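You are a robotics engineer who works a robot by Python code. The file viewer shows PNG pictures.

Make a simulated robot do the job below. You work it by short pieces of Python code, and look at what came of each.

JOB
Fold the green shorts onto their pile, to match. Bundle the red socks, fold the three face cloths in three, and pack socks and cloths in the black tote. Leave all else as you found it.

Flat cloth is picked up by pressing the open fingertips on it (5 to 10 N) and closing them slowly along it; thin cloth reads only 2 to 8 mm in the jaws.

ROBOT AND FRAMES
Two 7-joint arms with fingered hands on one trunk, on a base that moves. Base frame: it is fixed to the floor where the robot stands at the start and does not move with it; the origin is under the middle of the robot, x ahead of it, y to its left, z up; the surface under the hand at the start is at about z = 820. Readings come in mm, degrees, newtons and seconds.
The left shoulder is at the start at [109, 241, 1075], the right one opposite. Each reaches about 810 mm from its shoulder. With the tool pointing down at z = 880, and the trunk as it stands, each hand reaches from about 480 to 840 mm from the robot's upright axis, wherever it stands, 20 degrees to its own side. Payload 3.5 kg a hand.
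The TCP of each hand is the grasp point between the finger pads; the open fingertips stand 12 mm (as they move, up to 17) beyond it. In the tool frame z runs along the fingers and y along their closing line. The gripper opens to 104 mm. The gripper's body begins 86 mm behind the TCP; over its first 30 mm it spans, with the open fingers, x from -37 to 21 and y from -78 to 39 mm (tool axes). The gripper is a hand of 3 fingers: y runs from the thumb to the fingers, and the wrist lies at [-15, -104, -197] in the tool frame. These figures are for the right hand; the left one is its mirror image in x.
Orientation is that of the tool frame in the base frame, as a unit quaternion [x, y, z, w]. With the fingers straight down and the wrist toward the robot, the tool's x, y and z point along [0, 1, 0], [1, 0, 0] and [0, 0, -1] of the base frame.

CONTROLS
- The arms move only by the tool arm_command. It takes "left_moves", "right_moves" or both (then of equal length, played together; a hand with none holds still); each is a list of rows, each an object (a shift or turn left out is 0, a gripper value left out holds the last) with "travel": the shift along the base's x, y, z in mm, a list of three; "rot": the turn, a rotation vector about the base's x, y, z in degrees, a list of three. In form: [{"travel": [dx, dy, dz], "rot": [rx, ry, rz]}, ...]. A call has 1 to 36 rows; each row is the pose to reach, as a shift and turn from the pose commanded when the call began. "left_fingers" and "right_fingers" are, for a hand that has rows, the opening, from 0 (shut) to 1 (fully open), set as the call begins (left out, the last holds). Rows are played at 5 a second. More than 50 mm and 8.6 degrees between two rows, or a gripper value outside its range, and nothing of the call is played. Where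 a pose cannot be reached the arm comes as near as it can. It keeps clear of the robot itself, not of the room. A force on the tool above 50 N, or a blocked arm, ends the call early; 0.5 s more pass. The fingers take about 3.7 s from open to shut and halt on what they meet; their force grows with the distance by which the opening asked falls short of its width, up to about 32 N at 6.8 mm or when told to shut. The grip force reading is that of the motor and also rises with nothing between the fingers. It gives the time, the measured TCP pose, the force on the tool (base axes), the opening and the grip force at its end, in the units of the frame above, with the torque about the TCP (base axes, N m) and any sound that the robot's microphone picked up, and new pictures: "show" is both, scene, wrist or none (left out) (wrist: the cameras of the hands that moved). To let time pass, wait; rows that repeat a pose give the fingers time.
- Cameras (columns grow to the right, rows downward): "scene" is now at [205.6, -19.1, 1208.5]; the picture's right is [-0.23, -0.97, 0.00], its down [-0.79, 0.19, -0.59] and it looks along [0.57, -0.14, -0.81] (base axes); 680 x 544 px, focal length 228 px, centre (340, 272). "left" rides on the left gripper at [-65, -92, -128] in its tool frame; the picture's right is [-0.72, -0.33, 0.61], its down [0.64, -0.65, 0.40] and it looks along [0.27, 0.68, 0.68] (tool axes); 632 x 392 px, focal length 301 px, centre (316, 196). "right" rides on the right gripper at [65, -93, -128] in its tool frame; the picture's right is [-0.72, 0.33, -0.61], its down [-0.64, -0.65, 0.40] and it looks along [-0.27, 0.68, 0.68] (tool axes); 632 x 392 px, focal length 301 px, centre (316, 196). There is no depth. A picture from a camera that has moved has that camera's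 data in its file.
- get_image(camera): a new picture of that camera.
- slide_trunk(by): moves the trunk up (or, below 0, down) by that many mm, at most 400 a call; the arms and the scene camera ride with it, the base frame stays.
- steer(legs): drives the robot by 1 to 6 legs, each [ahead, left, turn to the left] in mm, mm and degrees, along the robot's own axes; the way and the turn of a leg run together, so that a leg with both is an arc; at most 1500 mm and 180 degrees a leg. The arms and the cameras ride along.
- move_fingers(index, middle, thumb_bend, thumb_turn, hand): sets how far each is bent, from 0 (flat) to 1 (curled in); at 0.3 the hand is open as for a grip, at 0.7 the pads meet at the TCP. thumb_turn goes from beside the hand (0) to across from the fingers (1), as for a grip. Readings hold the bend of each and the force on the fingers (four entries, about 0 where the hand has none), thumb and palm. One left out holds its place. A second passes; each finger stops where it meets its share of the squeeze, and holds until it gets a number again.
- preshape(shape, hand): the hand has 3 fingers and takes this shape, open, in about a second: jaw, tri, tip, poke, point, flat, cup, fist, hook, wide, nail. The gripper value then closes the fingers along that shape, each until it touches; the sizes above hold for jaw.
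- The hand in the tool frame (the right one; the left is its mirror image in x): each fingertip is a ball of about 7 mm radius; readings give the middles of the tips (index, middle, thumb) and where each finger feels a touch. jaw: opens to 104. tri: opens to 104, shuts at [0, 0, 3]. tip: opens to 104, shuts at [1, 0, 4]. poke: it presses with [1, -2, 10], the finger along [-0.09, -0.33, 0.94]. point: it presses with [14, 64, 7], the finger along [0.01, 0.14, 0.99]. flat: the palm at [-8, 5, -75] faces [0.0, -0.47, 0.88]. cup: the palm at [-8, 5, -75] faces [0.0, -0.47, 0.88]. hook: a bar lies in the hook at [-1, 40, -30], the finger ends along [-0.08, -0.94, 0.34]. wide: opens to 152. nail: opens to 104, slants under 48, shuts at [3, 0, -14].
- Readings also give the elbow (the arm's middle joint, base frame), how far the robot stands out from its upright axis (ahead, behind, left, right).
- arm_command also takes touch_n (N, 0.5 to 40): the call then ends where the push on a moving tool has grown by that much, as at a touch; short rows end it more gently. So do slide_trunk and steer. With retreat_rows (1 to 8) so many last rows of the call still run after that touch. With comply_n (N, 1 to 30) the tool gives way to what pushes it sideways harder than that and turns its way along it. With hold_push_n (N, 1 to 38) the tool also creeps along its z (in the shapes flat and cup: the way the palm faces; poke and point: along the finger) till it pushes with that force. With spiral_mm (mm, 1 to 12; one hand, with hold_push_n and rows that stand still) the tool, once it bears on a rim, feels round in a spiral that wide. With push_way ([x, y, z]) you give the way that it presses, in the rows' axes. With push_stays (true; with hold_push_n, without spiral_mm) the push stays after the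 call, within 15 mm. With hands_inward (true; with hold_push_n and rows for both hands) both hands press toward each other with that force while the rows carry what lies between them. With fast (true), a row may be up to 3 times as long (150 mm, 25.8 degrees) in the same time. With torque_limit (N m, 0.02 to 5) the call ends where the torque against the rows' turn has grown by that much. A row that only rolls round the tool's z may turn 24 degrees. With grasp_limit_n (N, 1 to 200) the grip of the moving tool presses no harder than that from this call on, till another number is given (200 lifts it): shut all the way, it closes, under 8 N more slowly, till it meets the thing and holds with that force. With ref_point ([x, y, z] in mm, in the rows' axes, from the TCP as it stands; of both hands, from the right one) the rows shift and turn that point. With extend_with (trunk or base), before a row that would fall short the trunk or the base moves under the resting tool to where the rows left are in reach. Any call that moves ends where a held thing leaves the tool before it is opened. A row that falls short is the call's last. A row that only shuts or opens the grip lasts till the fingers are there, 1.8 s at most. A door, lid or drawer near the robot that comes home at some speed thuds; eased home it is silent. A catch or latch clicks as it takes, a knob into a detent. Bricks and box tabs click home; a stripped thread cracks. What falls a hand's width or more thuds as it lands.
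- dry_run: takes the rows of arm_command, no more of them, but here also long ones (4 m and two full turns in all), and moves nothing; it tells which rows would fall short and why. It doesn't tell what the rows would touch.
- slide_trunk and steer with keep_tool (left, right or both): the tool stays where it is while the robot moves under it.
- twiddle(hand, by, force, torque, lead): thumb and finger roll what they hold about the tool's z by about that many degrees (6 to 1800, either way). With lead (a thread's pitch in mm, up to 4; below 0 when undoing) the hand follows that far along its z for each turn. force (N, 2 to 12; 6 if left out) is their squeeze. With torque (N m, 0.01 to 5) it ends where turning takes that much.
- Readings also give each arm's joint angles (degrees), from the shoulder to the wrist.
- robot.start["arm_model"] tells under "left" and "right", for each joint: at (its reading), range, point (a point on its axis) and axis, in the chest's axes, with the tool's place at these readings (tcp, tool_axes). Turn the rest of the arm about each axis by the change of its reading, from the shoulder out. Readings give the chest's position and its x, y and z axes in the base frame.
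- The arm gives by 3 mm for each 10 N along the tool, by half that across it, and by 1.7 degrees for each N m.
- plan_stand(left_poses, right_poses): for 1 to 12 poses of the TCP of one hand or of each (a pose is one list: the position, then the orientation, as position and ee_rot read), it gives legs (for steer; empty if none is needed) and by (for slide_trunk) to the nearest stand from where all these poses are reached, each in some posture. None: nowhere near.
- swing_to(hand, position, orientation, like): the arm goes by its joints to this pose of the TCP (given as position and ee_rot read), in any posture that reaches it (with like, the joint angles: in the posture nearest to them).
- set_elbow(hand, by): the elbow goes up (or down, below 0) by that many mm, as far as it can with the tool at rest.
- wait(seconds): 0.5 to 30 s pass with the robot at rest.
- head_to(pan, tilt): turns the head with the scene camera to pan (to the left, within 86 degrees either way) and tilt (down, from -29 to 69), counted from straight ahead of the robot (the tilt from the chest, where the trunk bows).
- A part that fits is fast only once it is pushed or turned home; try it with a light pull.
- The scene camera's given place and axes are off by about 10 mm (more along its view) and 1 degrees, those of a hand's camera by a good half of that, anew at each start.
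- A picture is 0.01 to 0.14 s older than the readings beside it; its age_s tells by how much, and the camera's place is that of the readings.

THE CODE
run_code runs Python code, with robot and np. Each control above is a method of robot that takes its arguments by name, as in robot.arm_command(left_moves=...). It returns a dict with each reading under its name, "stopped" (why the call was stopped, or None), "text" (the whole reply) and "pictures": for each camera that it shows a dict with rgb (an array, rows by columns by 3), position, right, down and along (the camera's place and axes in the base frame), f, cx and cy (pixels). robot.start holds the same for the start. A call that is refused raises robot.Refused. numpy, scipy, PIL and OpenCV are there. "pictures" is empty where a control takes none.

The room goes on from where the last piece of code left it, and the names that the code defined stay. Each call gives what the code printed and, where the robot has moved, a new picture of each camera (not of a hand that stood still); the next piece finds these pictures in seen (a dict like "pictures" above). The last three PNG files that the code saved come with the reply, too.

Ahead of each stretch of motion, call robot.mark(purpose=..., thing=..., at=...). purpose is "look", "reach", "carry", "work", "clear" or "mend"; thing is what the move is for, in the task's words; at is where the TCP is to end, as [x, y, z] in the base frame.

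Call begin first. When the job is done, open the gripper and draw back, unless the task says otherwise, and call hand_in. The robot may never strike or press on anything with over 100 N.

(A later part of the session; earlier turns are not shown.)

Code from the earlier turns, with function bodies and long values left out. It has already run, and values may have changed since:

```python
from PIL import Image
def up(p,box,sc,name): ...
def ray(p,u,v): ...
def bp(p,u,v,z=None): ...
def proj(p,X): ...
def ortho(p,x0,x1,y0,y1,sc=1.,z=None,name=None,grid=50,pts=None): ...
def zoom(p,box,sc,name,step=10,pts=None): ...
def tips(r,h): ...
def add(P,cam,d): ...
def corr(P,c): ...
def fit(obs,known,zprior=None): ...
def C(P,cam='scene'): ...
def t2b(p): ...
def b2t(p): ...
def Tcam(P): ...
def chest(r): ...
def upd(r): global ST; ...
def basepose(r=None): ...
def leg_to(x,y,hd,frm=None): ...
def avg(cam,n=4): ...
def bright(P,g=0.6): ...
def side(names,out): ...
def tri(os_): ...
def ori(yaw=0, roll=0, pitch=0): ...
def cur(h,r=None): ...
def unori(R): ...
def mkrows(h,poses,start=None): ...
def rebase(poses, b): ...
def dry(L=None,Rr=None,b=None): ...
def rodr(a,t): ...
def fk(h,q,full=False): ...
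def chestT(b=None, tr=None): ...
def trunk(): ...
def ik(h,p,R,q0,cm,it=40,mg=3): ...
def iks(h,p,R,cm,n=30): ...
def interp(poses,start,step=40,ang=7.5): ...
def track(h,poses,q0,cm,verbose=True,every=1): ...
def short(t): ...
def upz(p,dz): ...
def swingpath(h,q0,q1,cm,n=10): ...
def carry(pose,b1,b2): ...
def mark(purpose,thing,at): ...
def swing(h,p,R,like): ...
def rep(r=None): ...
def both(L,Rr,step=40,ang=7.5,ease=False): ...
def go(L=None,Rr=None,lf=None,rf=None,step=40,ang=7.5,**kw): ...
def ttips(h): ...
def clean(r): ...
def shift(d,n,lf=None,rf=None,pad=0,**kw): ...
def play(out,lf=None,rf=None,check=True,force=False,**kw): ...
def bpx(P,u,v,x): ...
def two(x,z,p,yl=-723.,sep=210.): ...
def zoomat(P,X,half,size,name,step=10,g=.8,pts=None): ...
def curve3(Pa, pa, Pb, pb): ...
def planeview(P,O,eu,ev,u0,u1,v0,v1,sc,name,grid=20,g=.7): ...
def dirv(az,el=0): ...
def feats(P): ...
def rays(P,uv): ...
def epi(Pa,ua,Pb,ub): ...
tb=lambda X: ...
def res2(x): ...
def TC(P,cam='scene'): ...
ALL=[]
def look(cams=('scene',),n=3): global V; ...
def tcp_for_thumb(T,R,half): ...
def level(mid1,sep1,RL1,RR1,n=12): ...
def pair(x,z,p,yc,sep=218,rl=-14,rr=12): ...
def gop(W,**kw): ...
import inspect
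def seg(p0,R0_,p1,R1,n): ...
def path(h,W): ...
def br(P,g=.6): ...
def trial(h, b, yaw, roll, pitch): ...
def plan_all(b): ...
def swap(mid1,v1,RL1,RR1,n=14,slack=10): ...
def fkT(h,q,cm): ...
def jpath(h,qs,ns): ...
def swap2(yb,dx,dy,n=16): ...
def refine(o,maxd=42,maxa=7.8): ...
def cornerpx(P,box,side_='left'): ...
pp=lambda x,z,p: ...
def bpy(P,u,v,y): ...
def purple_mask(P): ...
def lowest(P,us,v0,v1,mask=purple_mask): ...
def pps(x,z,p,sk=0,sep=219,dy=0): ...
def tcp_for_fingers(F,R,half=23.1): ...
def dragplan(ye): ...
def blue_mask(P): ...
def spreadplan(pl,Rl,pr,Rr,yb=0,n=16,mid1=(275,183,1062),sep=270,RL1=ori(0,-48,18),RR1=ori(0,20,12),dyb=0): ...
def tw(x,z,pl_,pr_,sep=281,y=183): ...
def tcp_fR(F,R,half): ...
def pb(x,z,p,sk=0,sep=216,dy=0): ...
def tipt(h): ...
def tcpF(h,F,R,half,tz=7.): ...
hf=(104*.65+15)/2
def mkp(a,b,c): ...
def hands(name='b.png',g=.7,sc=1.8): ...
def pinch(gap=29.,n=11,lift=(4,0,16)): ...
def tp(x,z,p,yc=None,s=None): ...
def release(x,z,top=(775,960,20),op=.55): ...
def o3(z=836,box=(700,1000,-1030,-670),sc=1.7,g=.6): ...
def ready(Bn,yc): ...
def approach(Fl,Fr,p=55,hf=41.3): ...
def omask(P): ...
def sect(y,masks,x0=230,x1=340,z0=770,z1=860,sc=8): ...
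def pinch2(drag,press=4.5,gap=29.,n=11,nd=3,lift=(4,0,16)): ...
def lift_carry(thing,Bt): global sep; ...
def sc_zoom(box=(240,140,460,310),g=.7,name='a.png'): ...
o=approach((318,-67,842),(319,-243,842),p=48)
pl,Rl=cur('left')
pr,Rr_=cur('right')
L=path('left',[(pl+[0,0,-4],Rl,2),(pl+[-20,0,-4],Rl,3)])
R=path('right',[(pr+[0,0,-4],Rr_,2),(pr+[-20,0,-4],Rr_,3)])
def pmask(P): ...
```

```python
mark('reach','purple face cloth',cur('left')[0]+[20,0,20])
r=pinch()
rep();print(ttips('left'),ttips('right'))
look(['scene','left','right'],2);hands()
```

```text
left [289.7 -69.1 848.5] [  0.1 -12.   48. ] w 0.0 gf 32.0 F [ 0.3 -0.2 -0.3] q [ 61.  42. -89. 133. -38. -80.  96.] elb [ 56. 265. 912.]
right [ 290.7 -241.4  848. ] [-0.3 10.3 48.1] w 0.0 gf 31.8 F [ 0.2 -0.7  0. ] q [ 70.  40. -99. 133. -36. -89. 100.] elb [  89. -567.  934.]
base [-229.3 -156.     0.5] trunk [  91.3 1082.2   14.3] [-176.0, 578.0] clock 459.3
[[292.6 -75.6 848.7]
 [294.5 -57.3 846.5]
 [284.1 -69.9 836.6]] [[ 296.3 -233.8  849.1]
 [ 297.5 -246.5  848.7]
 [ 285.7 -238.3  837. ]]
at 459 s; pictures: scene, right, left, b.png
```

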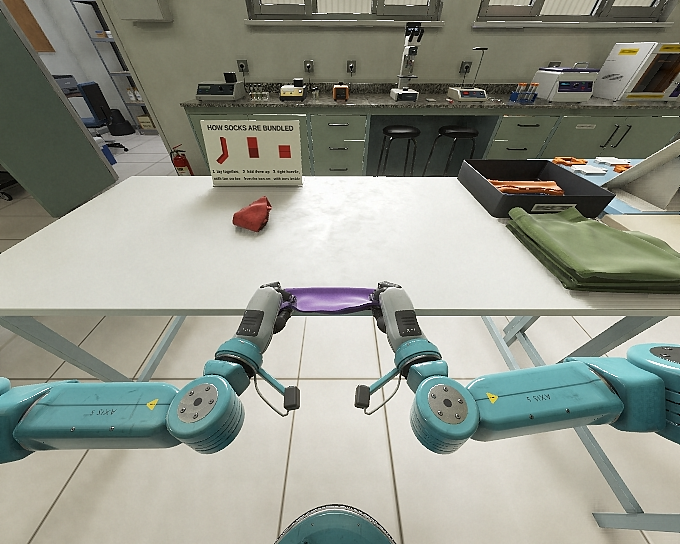

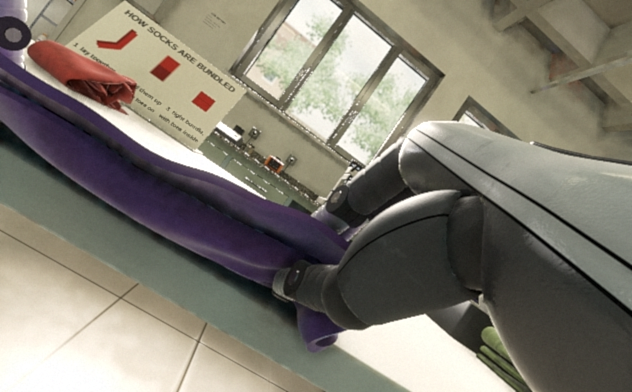

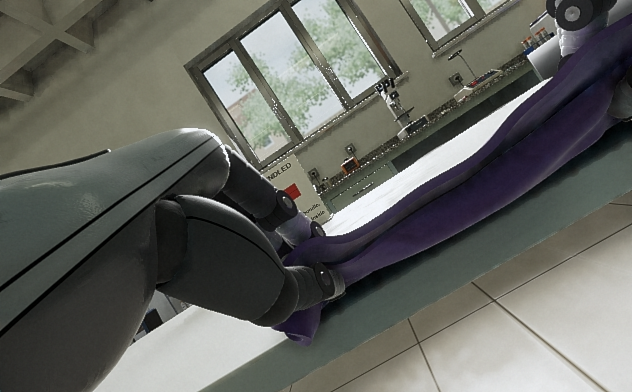

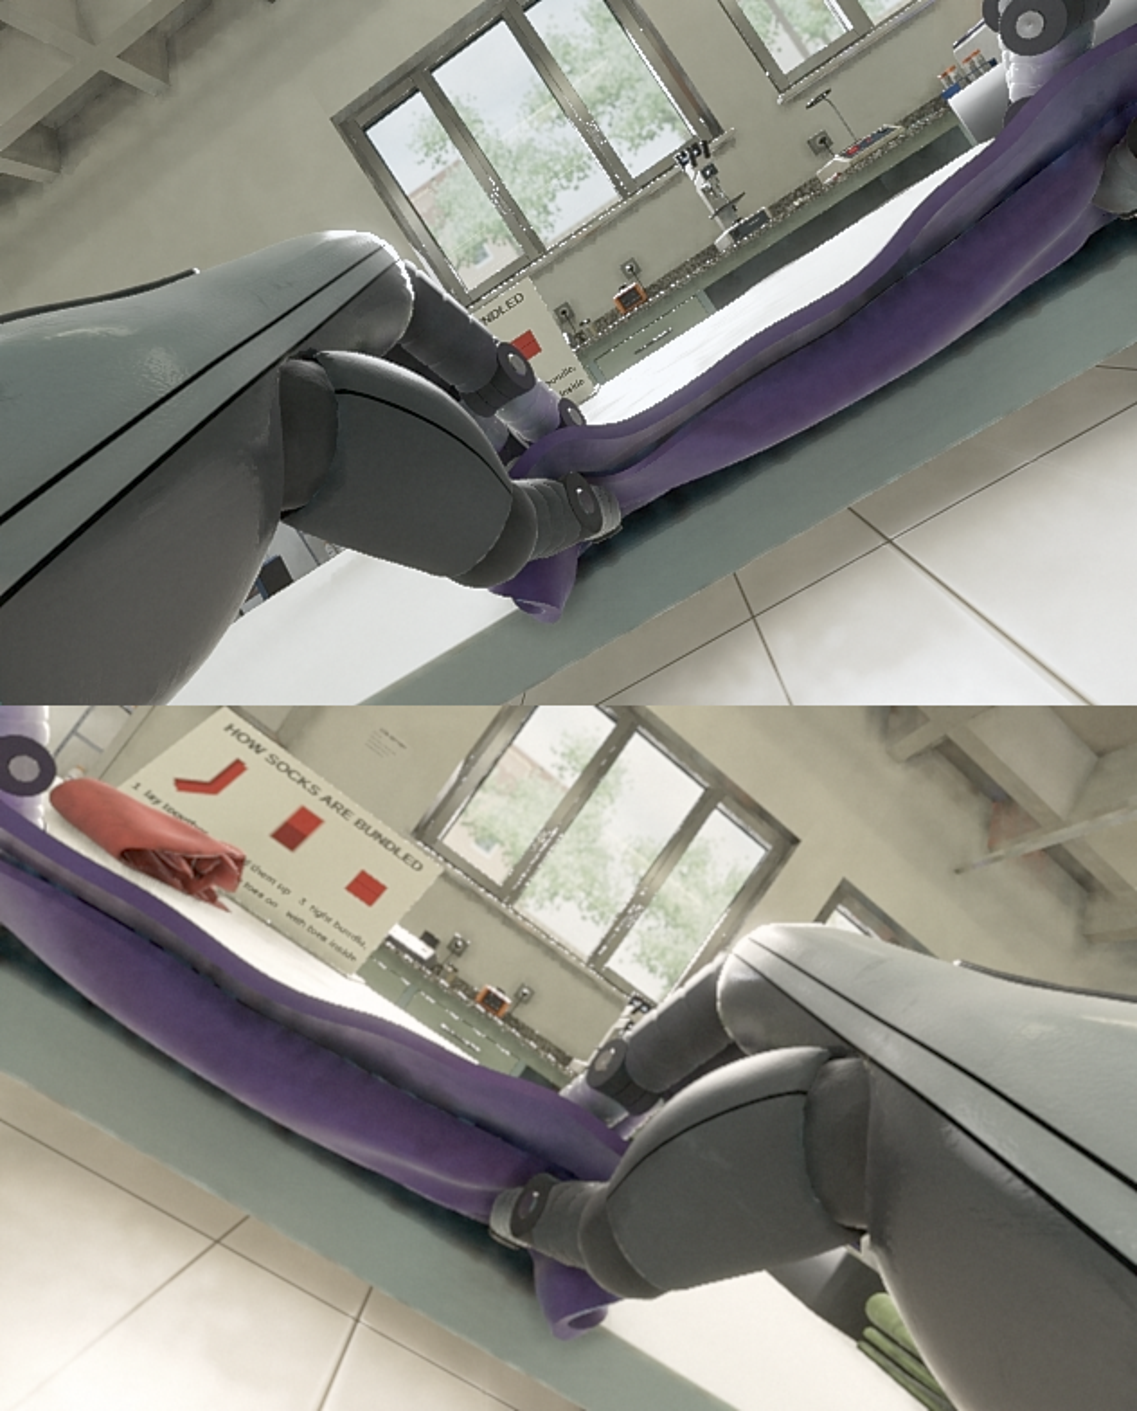

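```python
B=(54,-745,-4)
lift_carry('purple face cloth',B)
look(['scene','left','right'],2);hands('b0.png')
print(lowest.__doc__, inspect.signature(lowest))
```

```text
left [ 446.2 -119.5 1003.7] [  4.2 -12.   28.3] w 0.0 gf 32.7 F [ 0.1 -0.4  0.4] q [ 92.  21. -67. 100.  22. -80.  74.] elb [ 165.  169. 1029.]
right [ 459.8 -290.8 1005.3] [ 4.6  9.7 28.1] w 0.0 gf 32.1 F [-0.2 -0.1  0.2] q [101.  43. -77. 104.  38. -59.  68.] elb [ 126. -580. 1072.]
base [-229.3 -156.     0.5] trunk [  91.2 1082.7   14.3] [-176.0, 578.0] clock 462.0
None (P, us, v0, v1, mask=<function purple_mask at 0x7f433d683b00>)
at 463 s; pictures: scene, right, left, b0.png
```

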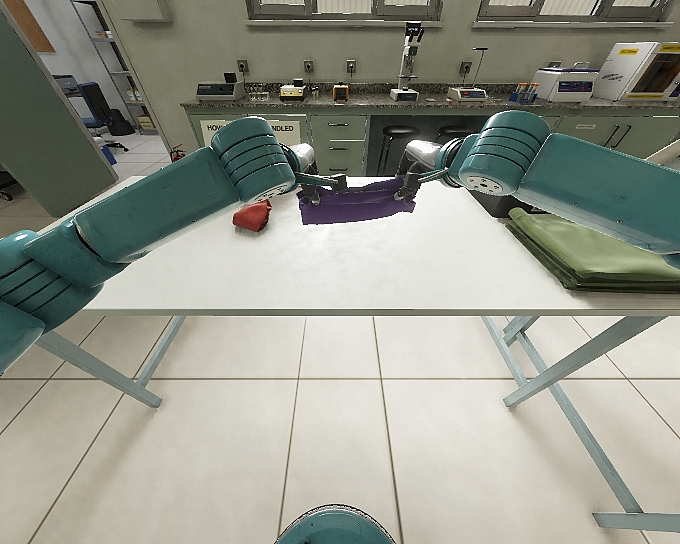

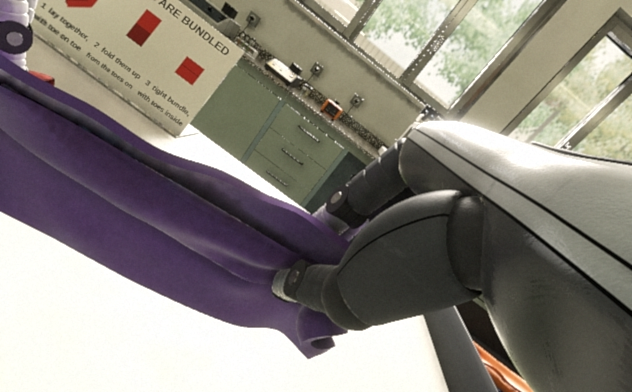

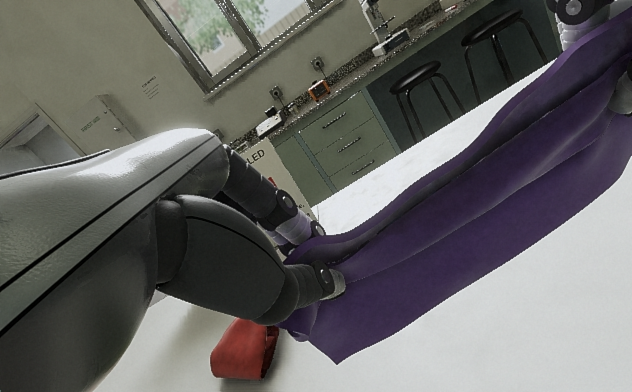

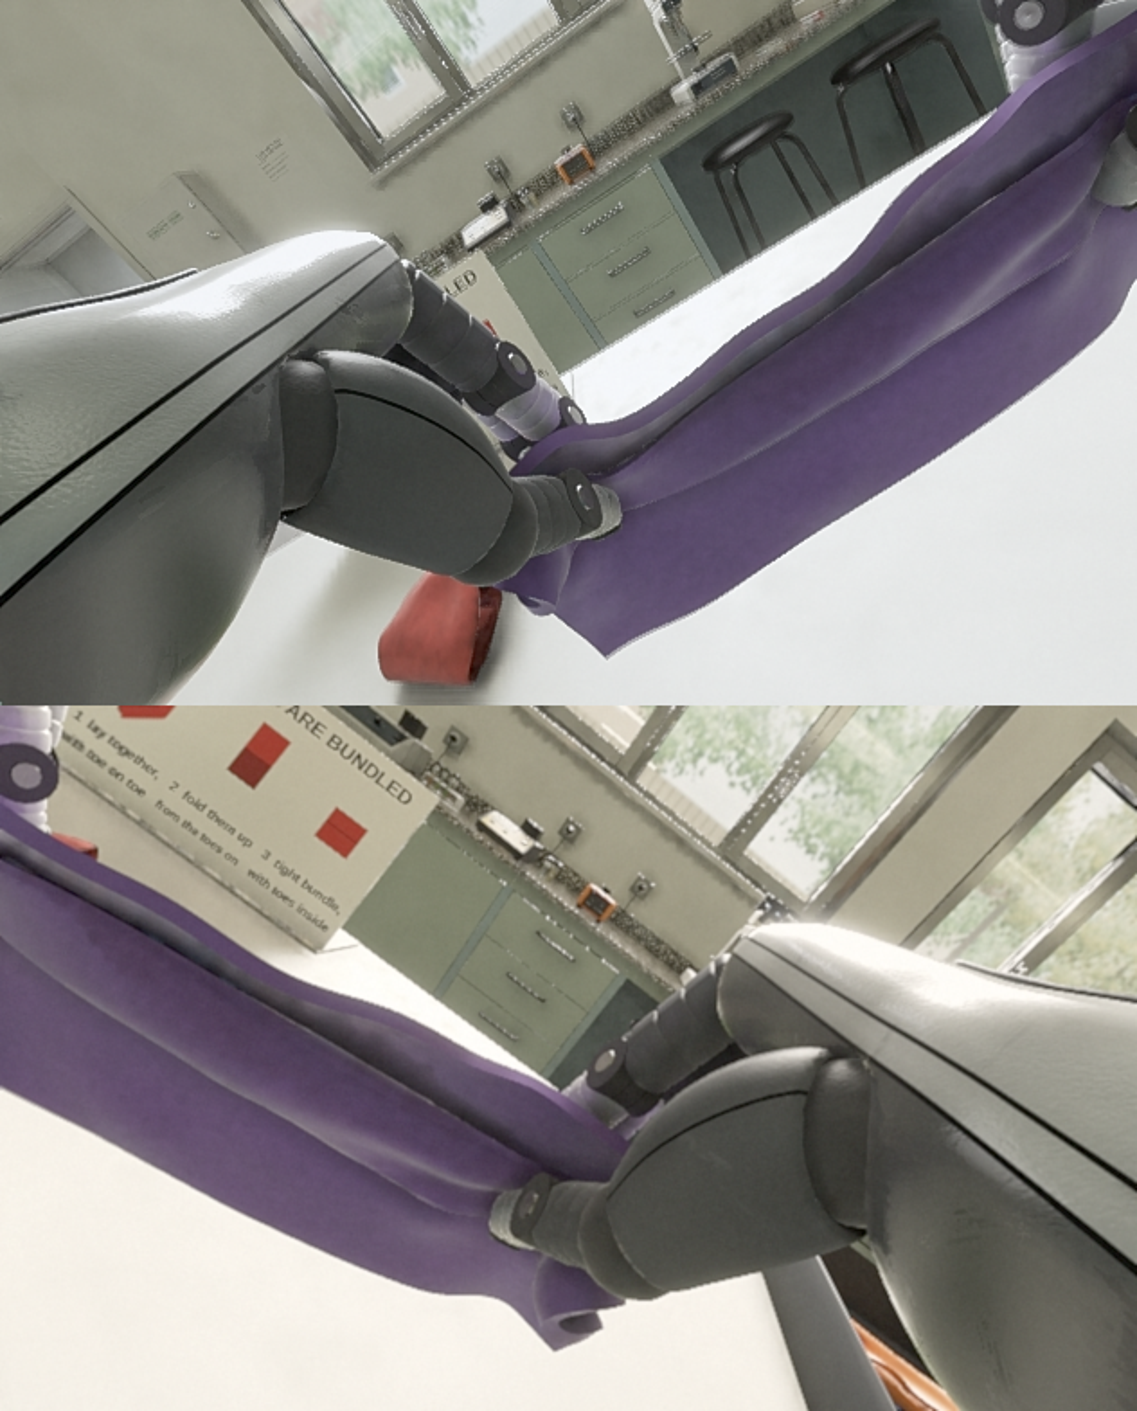

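```python
r=upd(robot.steer(legs=[leg_to(*B)]));print(clean(r));rep()
look(['scene','left','right'],3);hands();sc_zoom()
a=np.hstack([sect(y,pmask,680,790,900,1030,4) for y in (-740,-790,-850,-950)])
Vk=V
for t,v in ALL[::-1]:
    if abs(t-446.1)<.6: V=v;break
b=np.hstack([sect(y,omask,770,880,800,930,4) for y in (-765,-810,-870,-932)]);V=Vk
Image.fromarray(np.vstack([a,b])).save('c.png')
```

```text
[]
left [ 728.4 -769.1 1003.6] [ -0.4 -12.   27.7] w 0.0 gf 32.3 F [-0.2 -1.2 -0.2] q [ 92.  21. -67. 100.  22. -80.  74.] elb [ 472. -460. 1029.]
right [ 728.1 -940.9 1004.8] [ 0.1  9.7 28.1] w 0.0 gf 32.7 F [-0.2 -0.3  0.5] q [101.  43. -77. 104.  38. -59.  68.] elb [  373. -1203.  1071.]
base [  53.  -754.7   -4.1] trunk [  90.3 1082.7   14.3] [-177.0, 577.0] clock 466.5
at 467 s; pictures: scene, right, left, b.png, a.png, c.png
```

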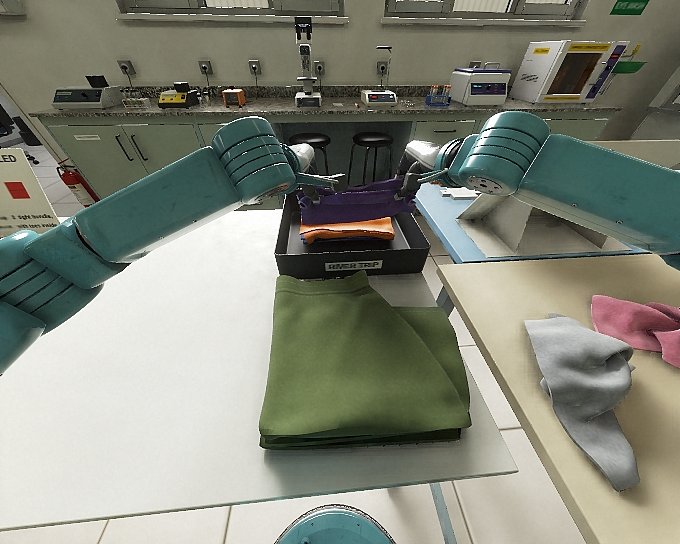

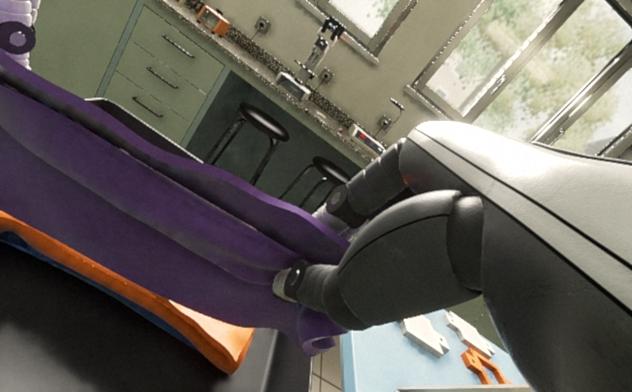

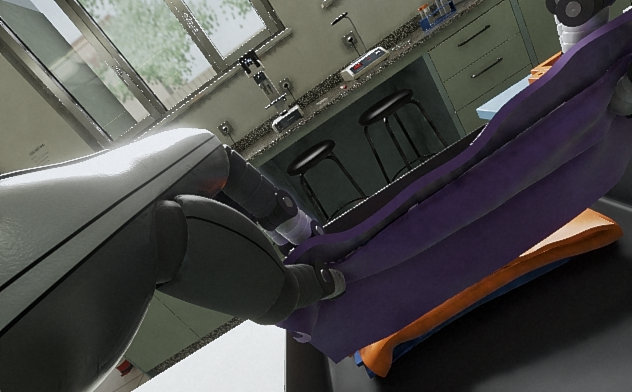

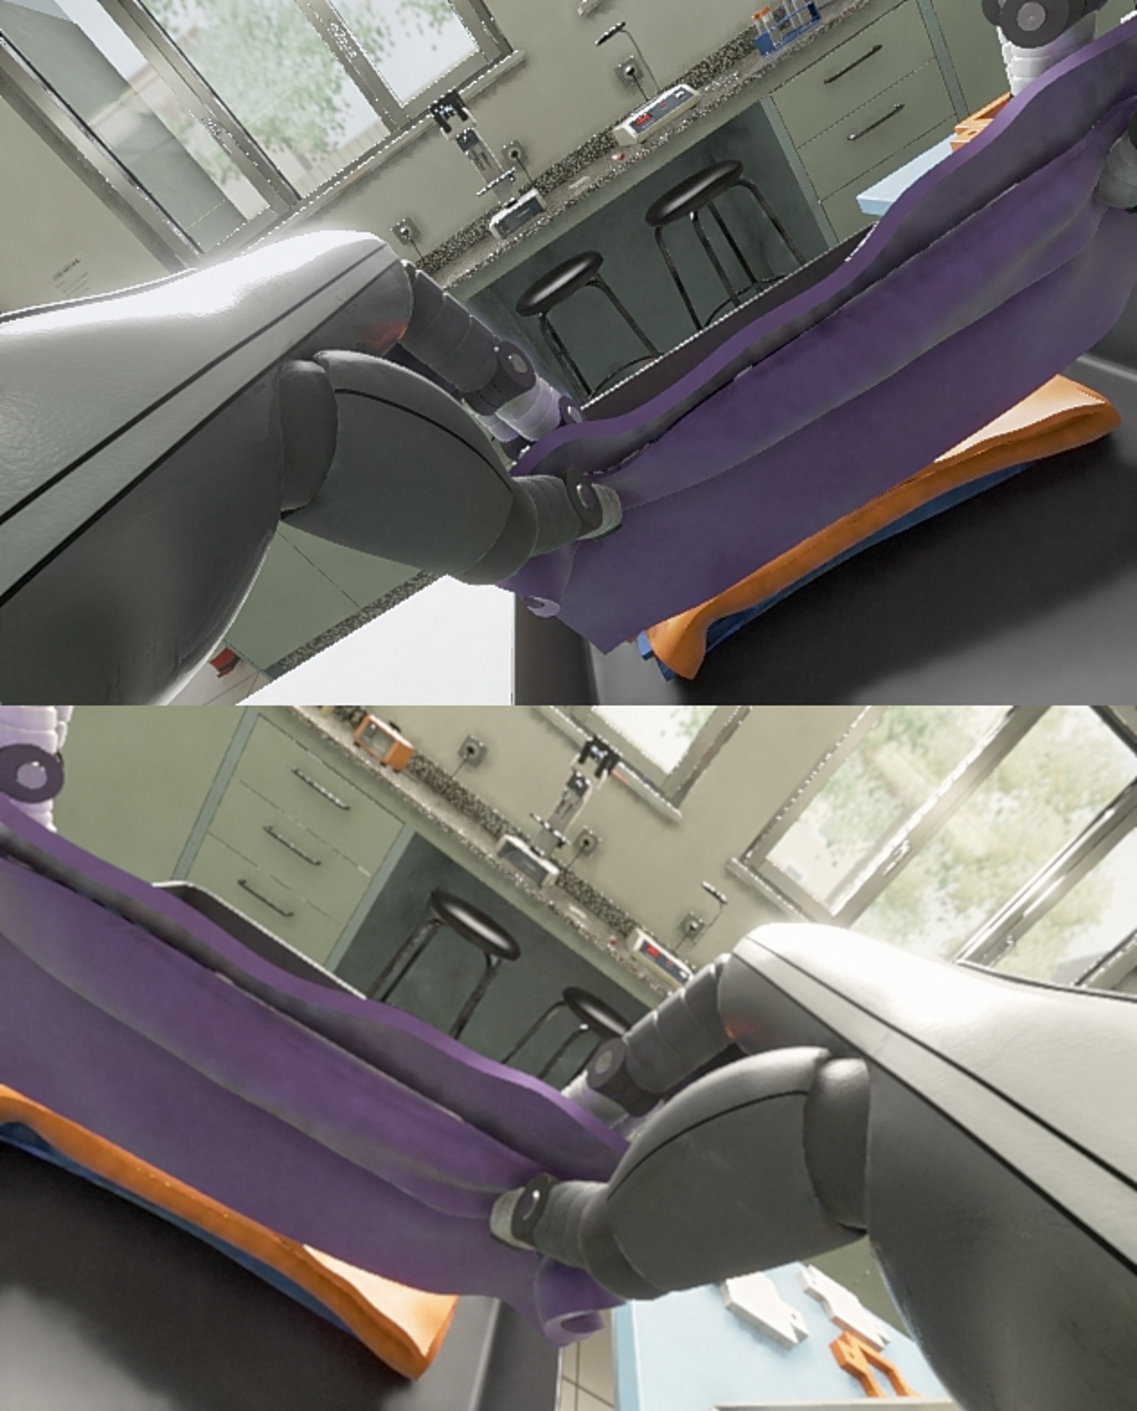

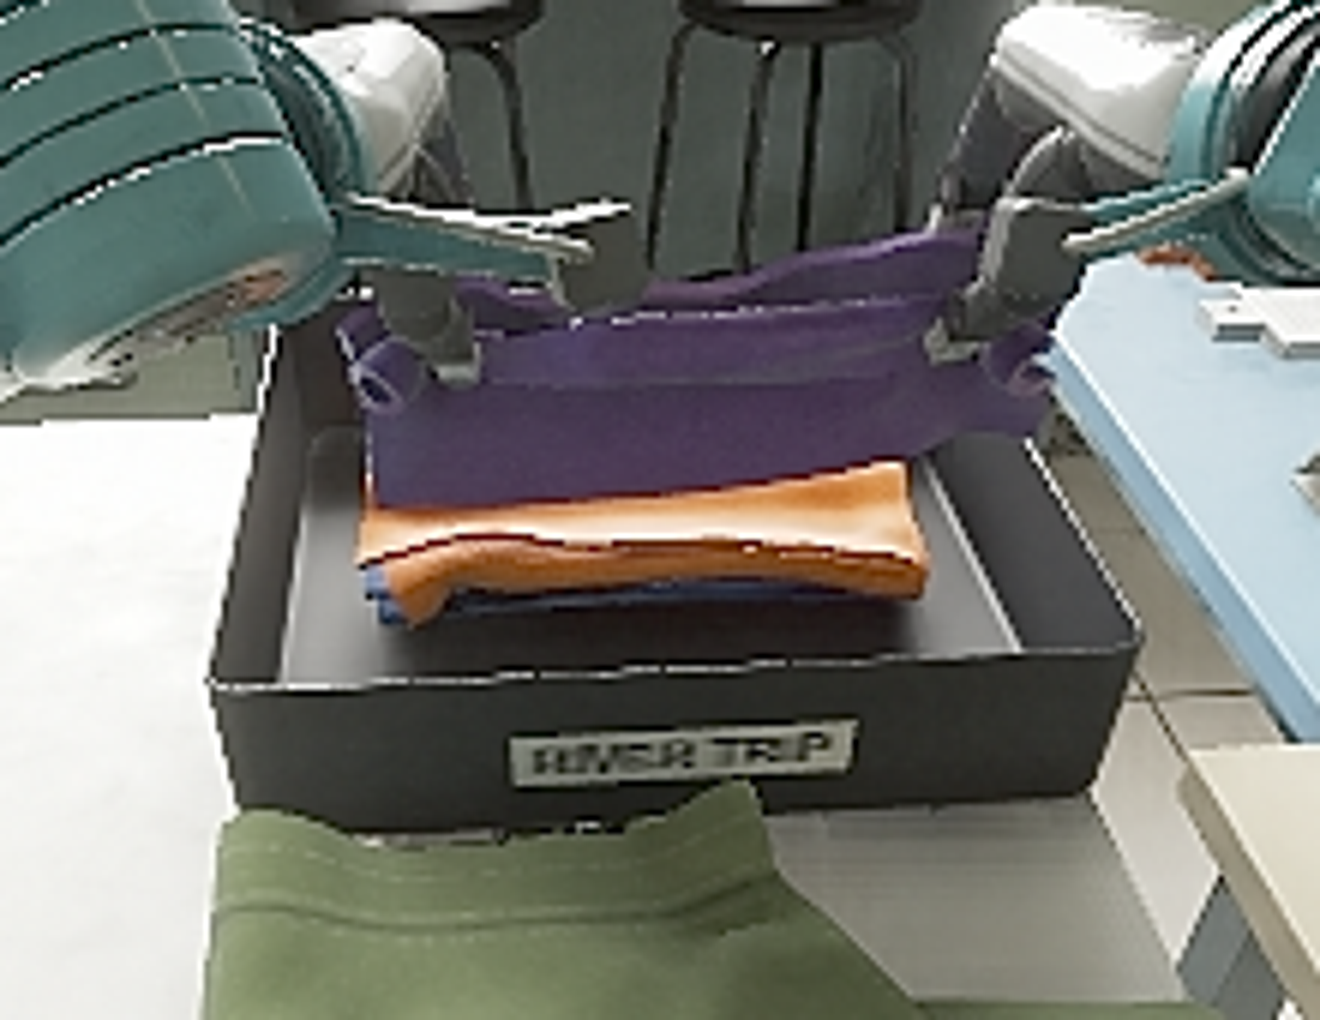

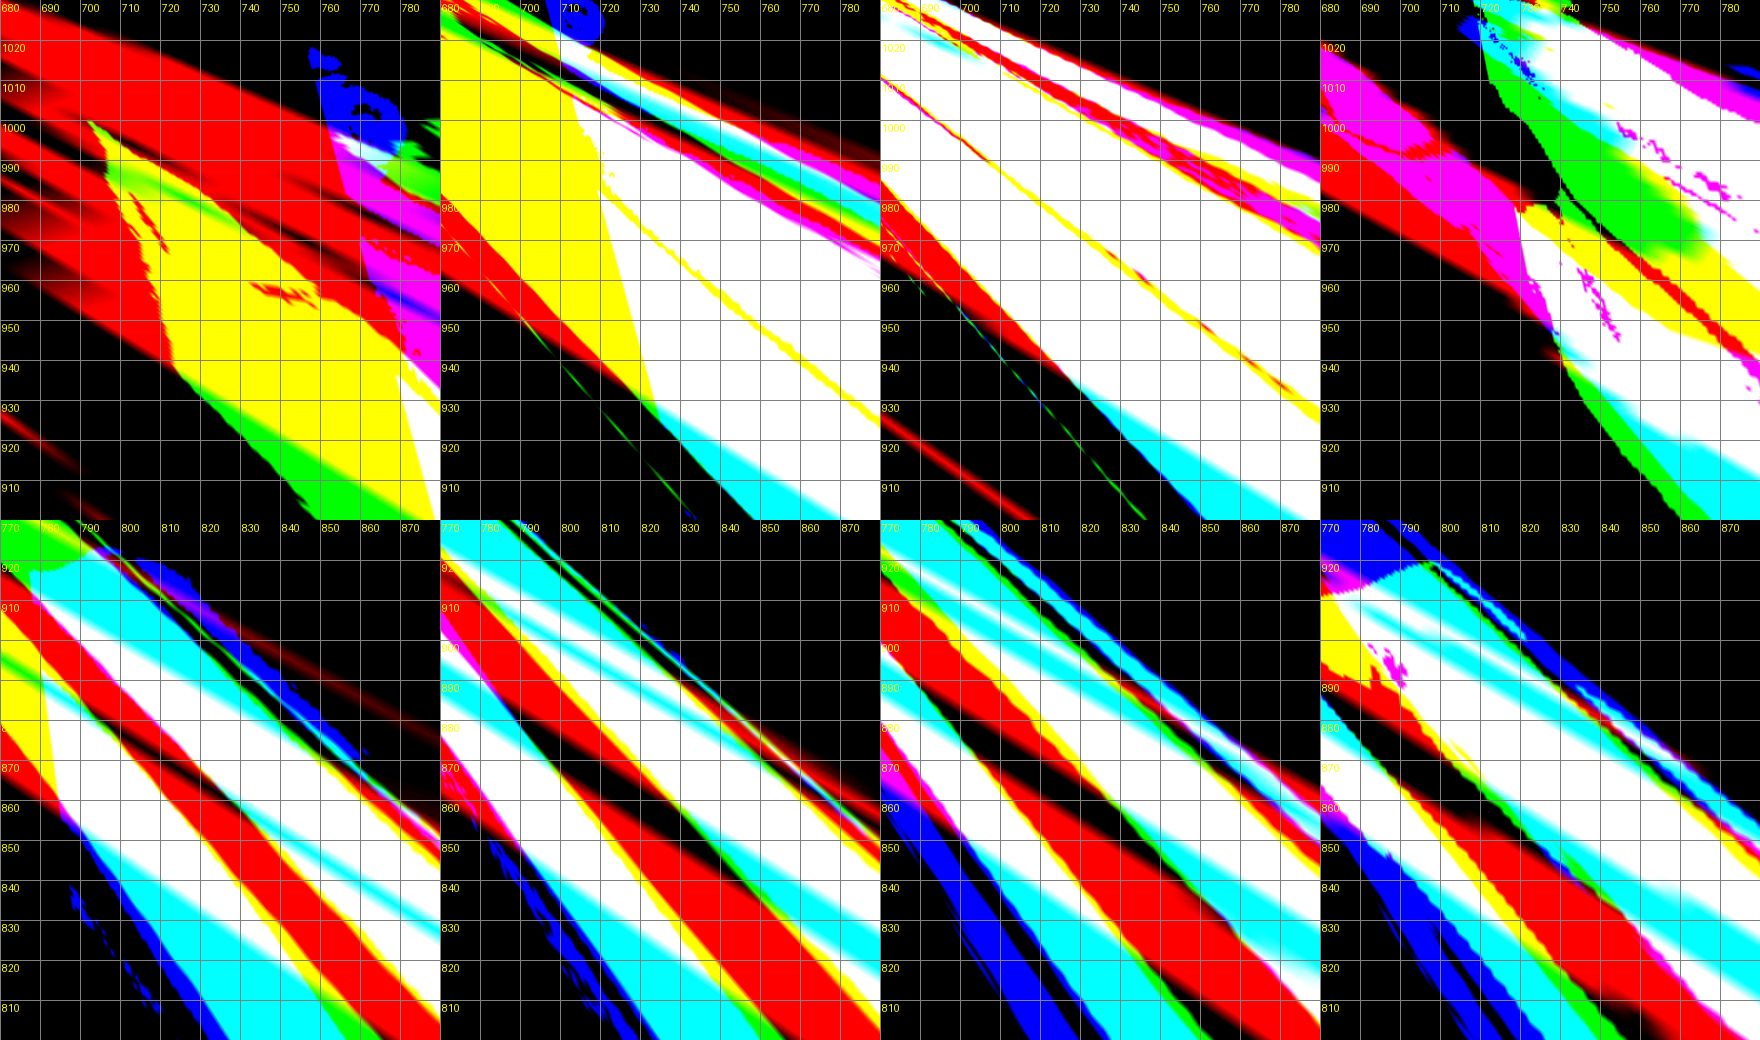

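```python
YC=-846
W=[tp(800,1006,28),tp(866,976,27),tp(884,939,26),tp(865,928,24),tp(848,915,22),tp(835,901,20),tp(827,888,18)]
o=both([w[0] for w in W],[w[1] for w in W],step=[42,38,24,12,12,12,8])
mark('carry','purple face cloth',W[-1][0][0])
r=play(o)
rep()
look(['scene','left','right'],3);hands();sc_zoom()
```

```text
left [ 827.  -760.3  888.2] [  0.1 -11.7  18.2] w 0.0 gf 32.1 F [-0.5 -1.3  0.7] q [ 88.  12. -68.  64.  28. -57.  63.] elb [ 474. -507. 1005.]
right [ 826.7 -930.7  888.5] [-0.  10.2 18. ] w 0.0 gf 31.7 F [ 0.2 -0.6  0.5] q [ 96.  24. -82.  63.  49. -42.  51.] elb [  424. -1117.  1039.]
base [  53.1 -755.    -4.1] trunk [  90.5 1082.2   14.3] [-177.0, 577.0] clock 470.6
at 471 s; pictures: scene, right, left, b.png, a.png
```

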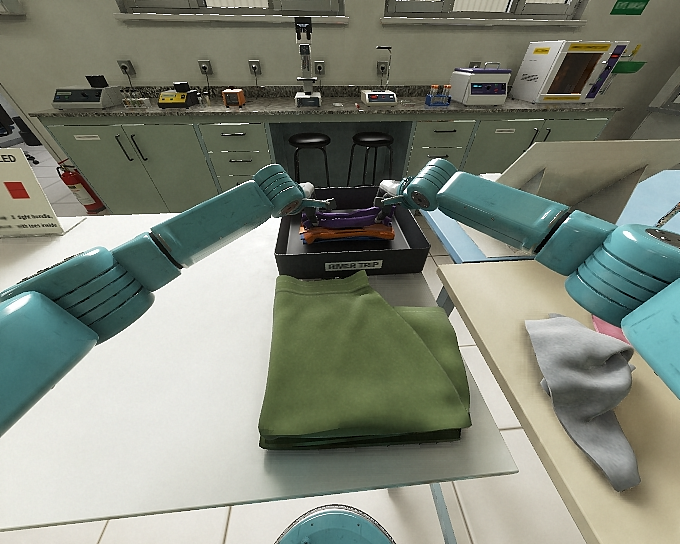

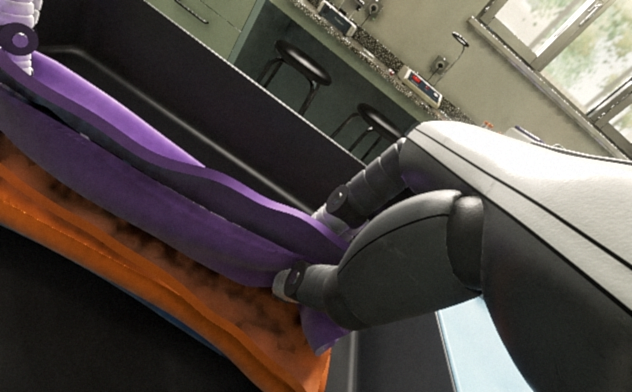

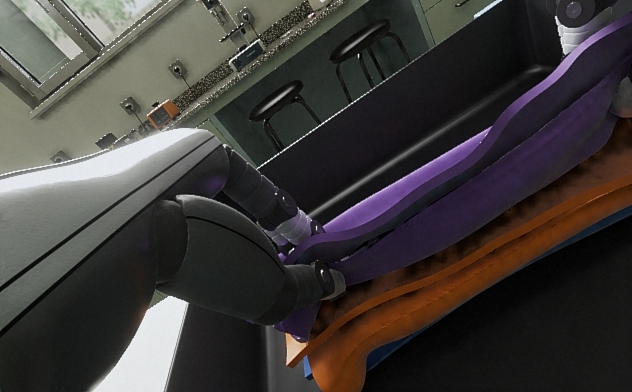

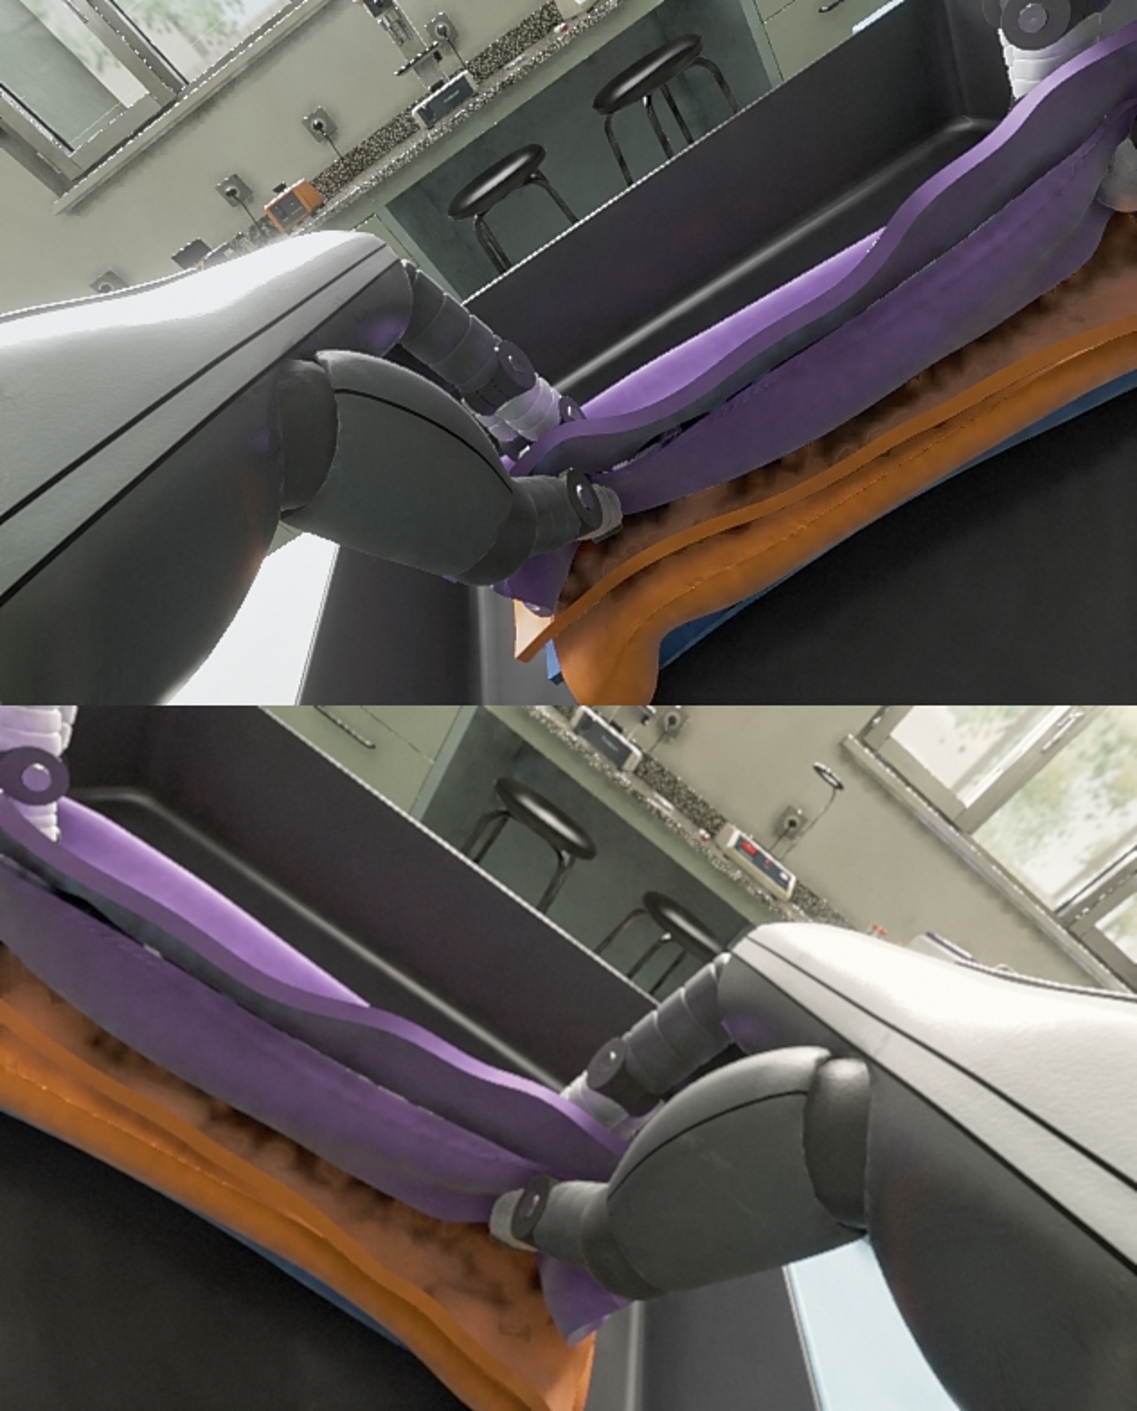

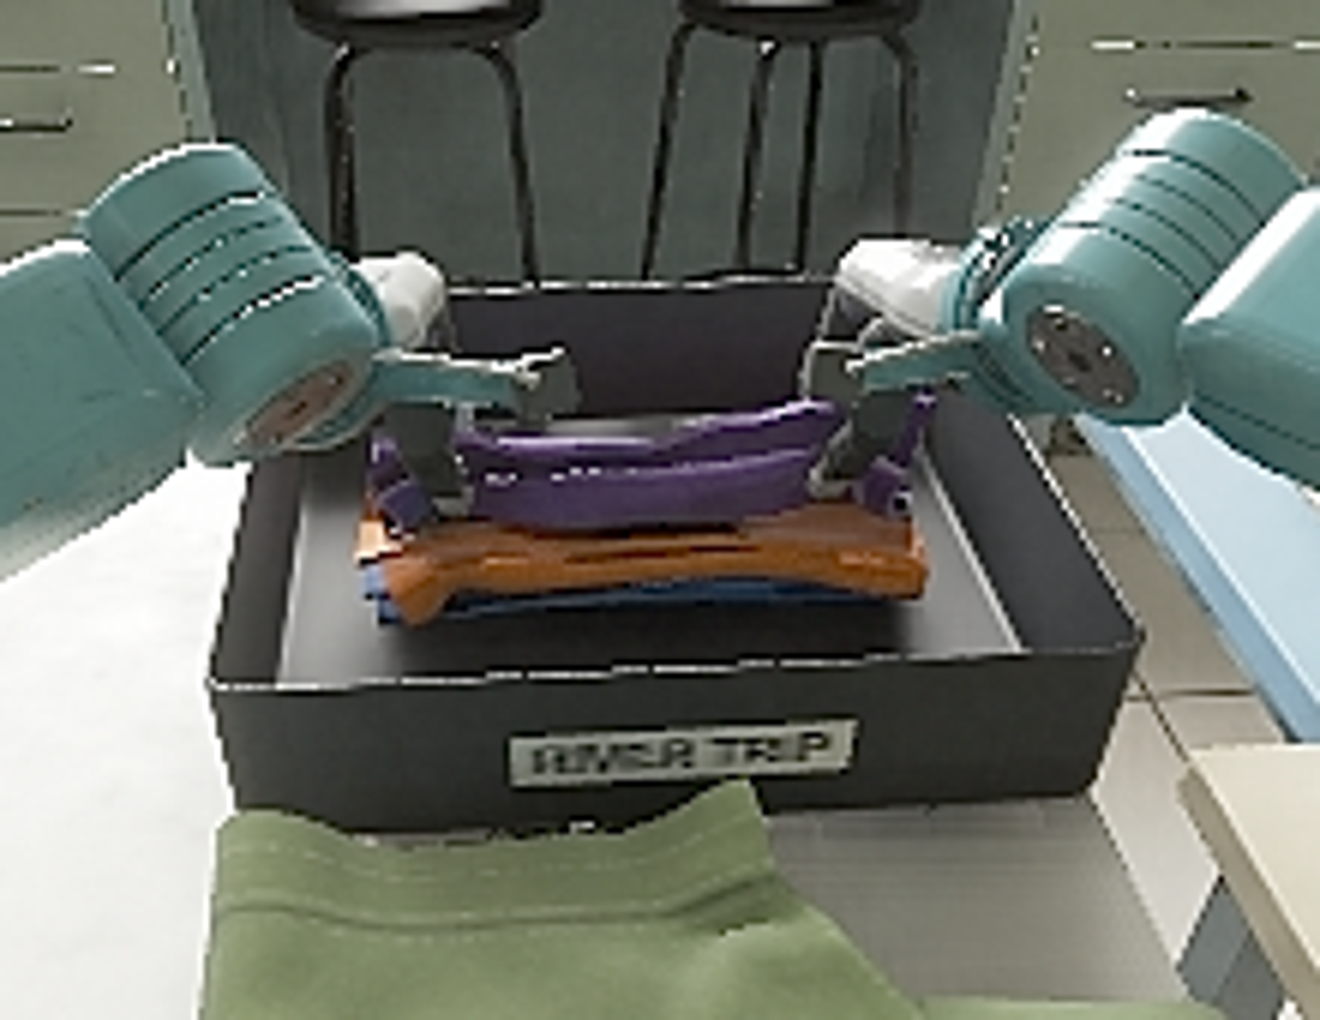

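```python
x,z=827,888;o={}
for h,i in (('left',0),('right',1)):
    o[h]=path(h,[(*tp(x-24,z+2,12)[i],9),(*tp(x-34,z+11,12)[i],1),(*tp(x-56,z+40,15)[i],2),(*tp(755,985,20)[i],2)])
mark('clear','purple face cloth',tp(755,985,20)[0][0])
r=play(refine(o),lf=.55,rf=.55)
rep()
look(['scene','left','right'],3);hands();sc_zoom();o3(z=880)
```

```text
left [ 754.3 -759.7  985.1] [  0.1 -12.3  20. ] w 58.0 gf 0.0 F [ 0.1 -0.8 -0.2] q [ 93.  20. -65.  90.  31. -77.  68.] elb [ 474. -468. 1033.]
right [ 755.3 -932.3  984.4] [-0.2  9.8 20.1] w 57.2 gf 0.0 F [ 0.1 -0.5  0.3] q [103.  36. -79.  91.  48. -58.  61.] elb [  396. -1174.  1078.]
base [  53.1 -755.    -4.1] trunk [  90.4 1082.8   14.3] [-177.0, 577.0] clock 474.0
at 474 s; pictures: scene, right, left, b.png, a.png, c.png
```

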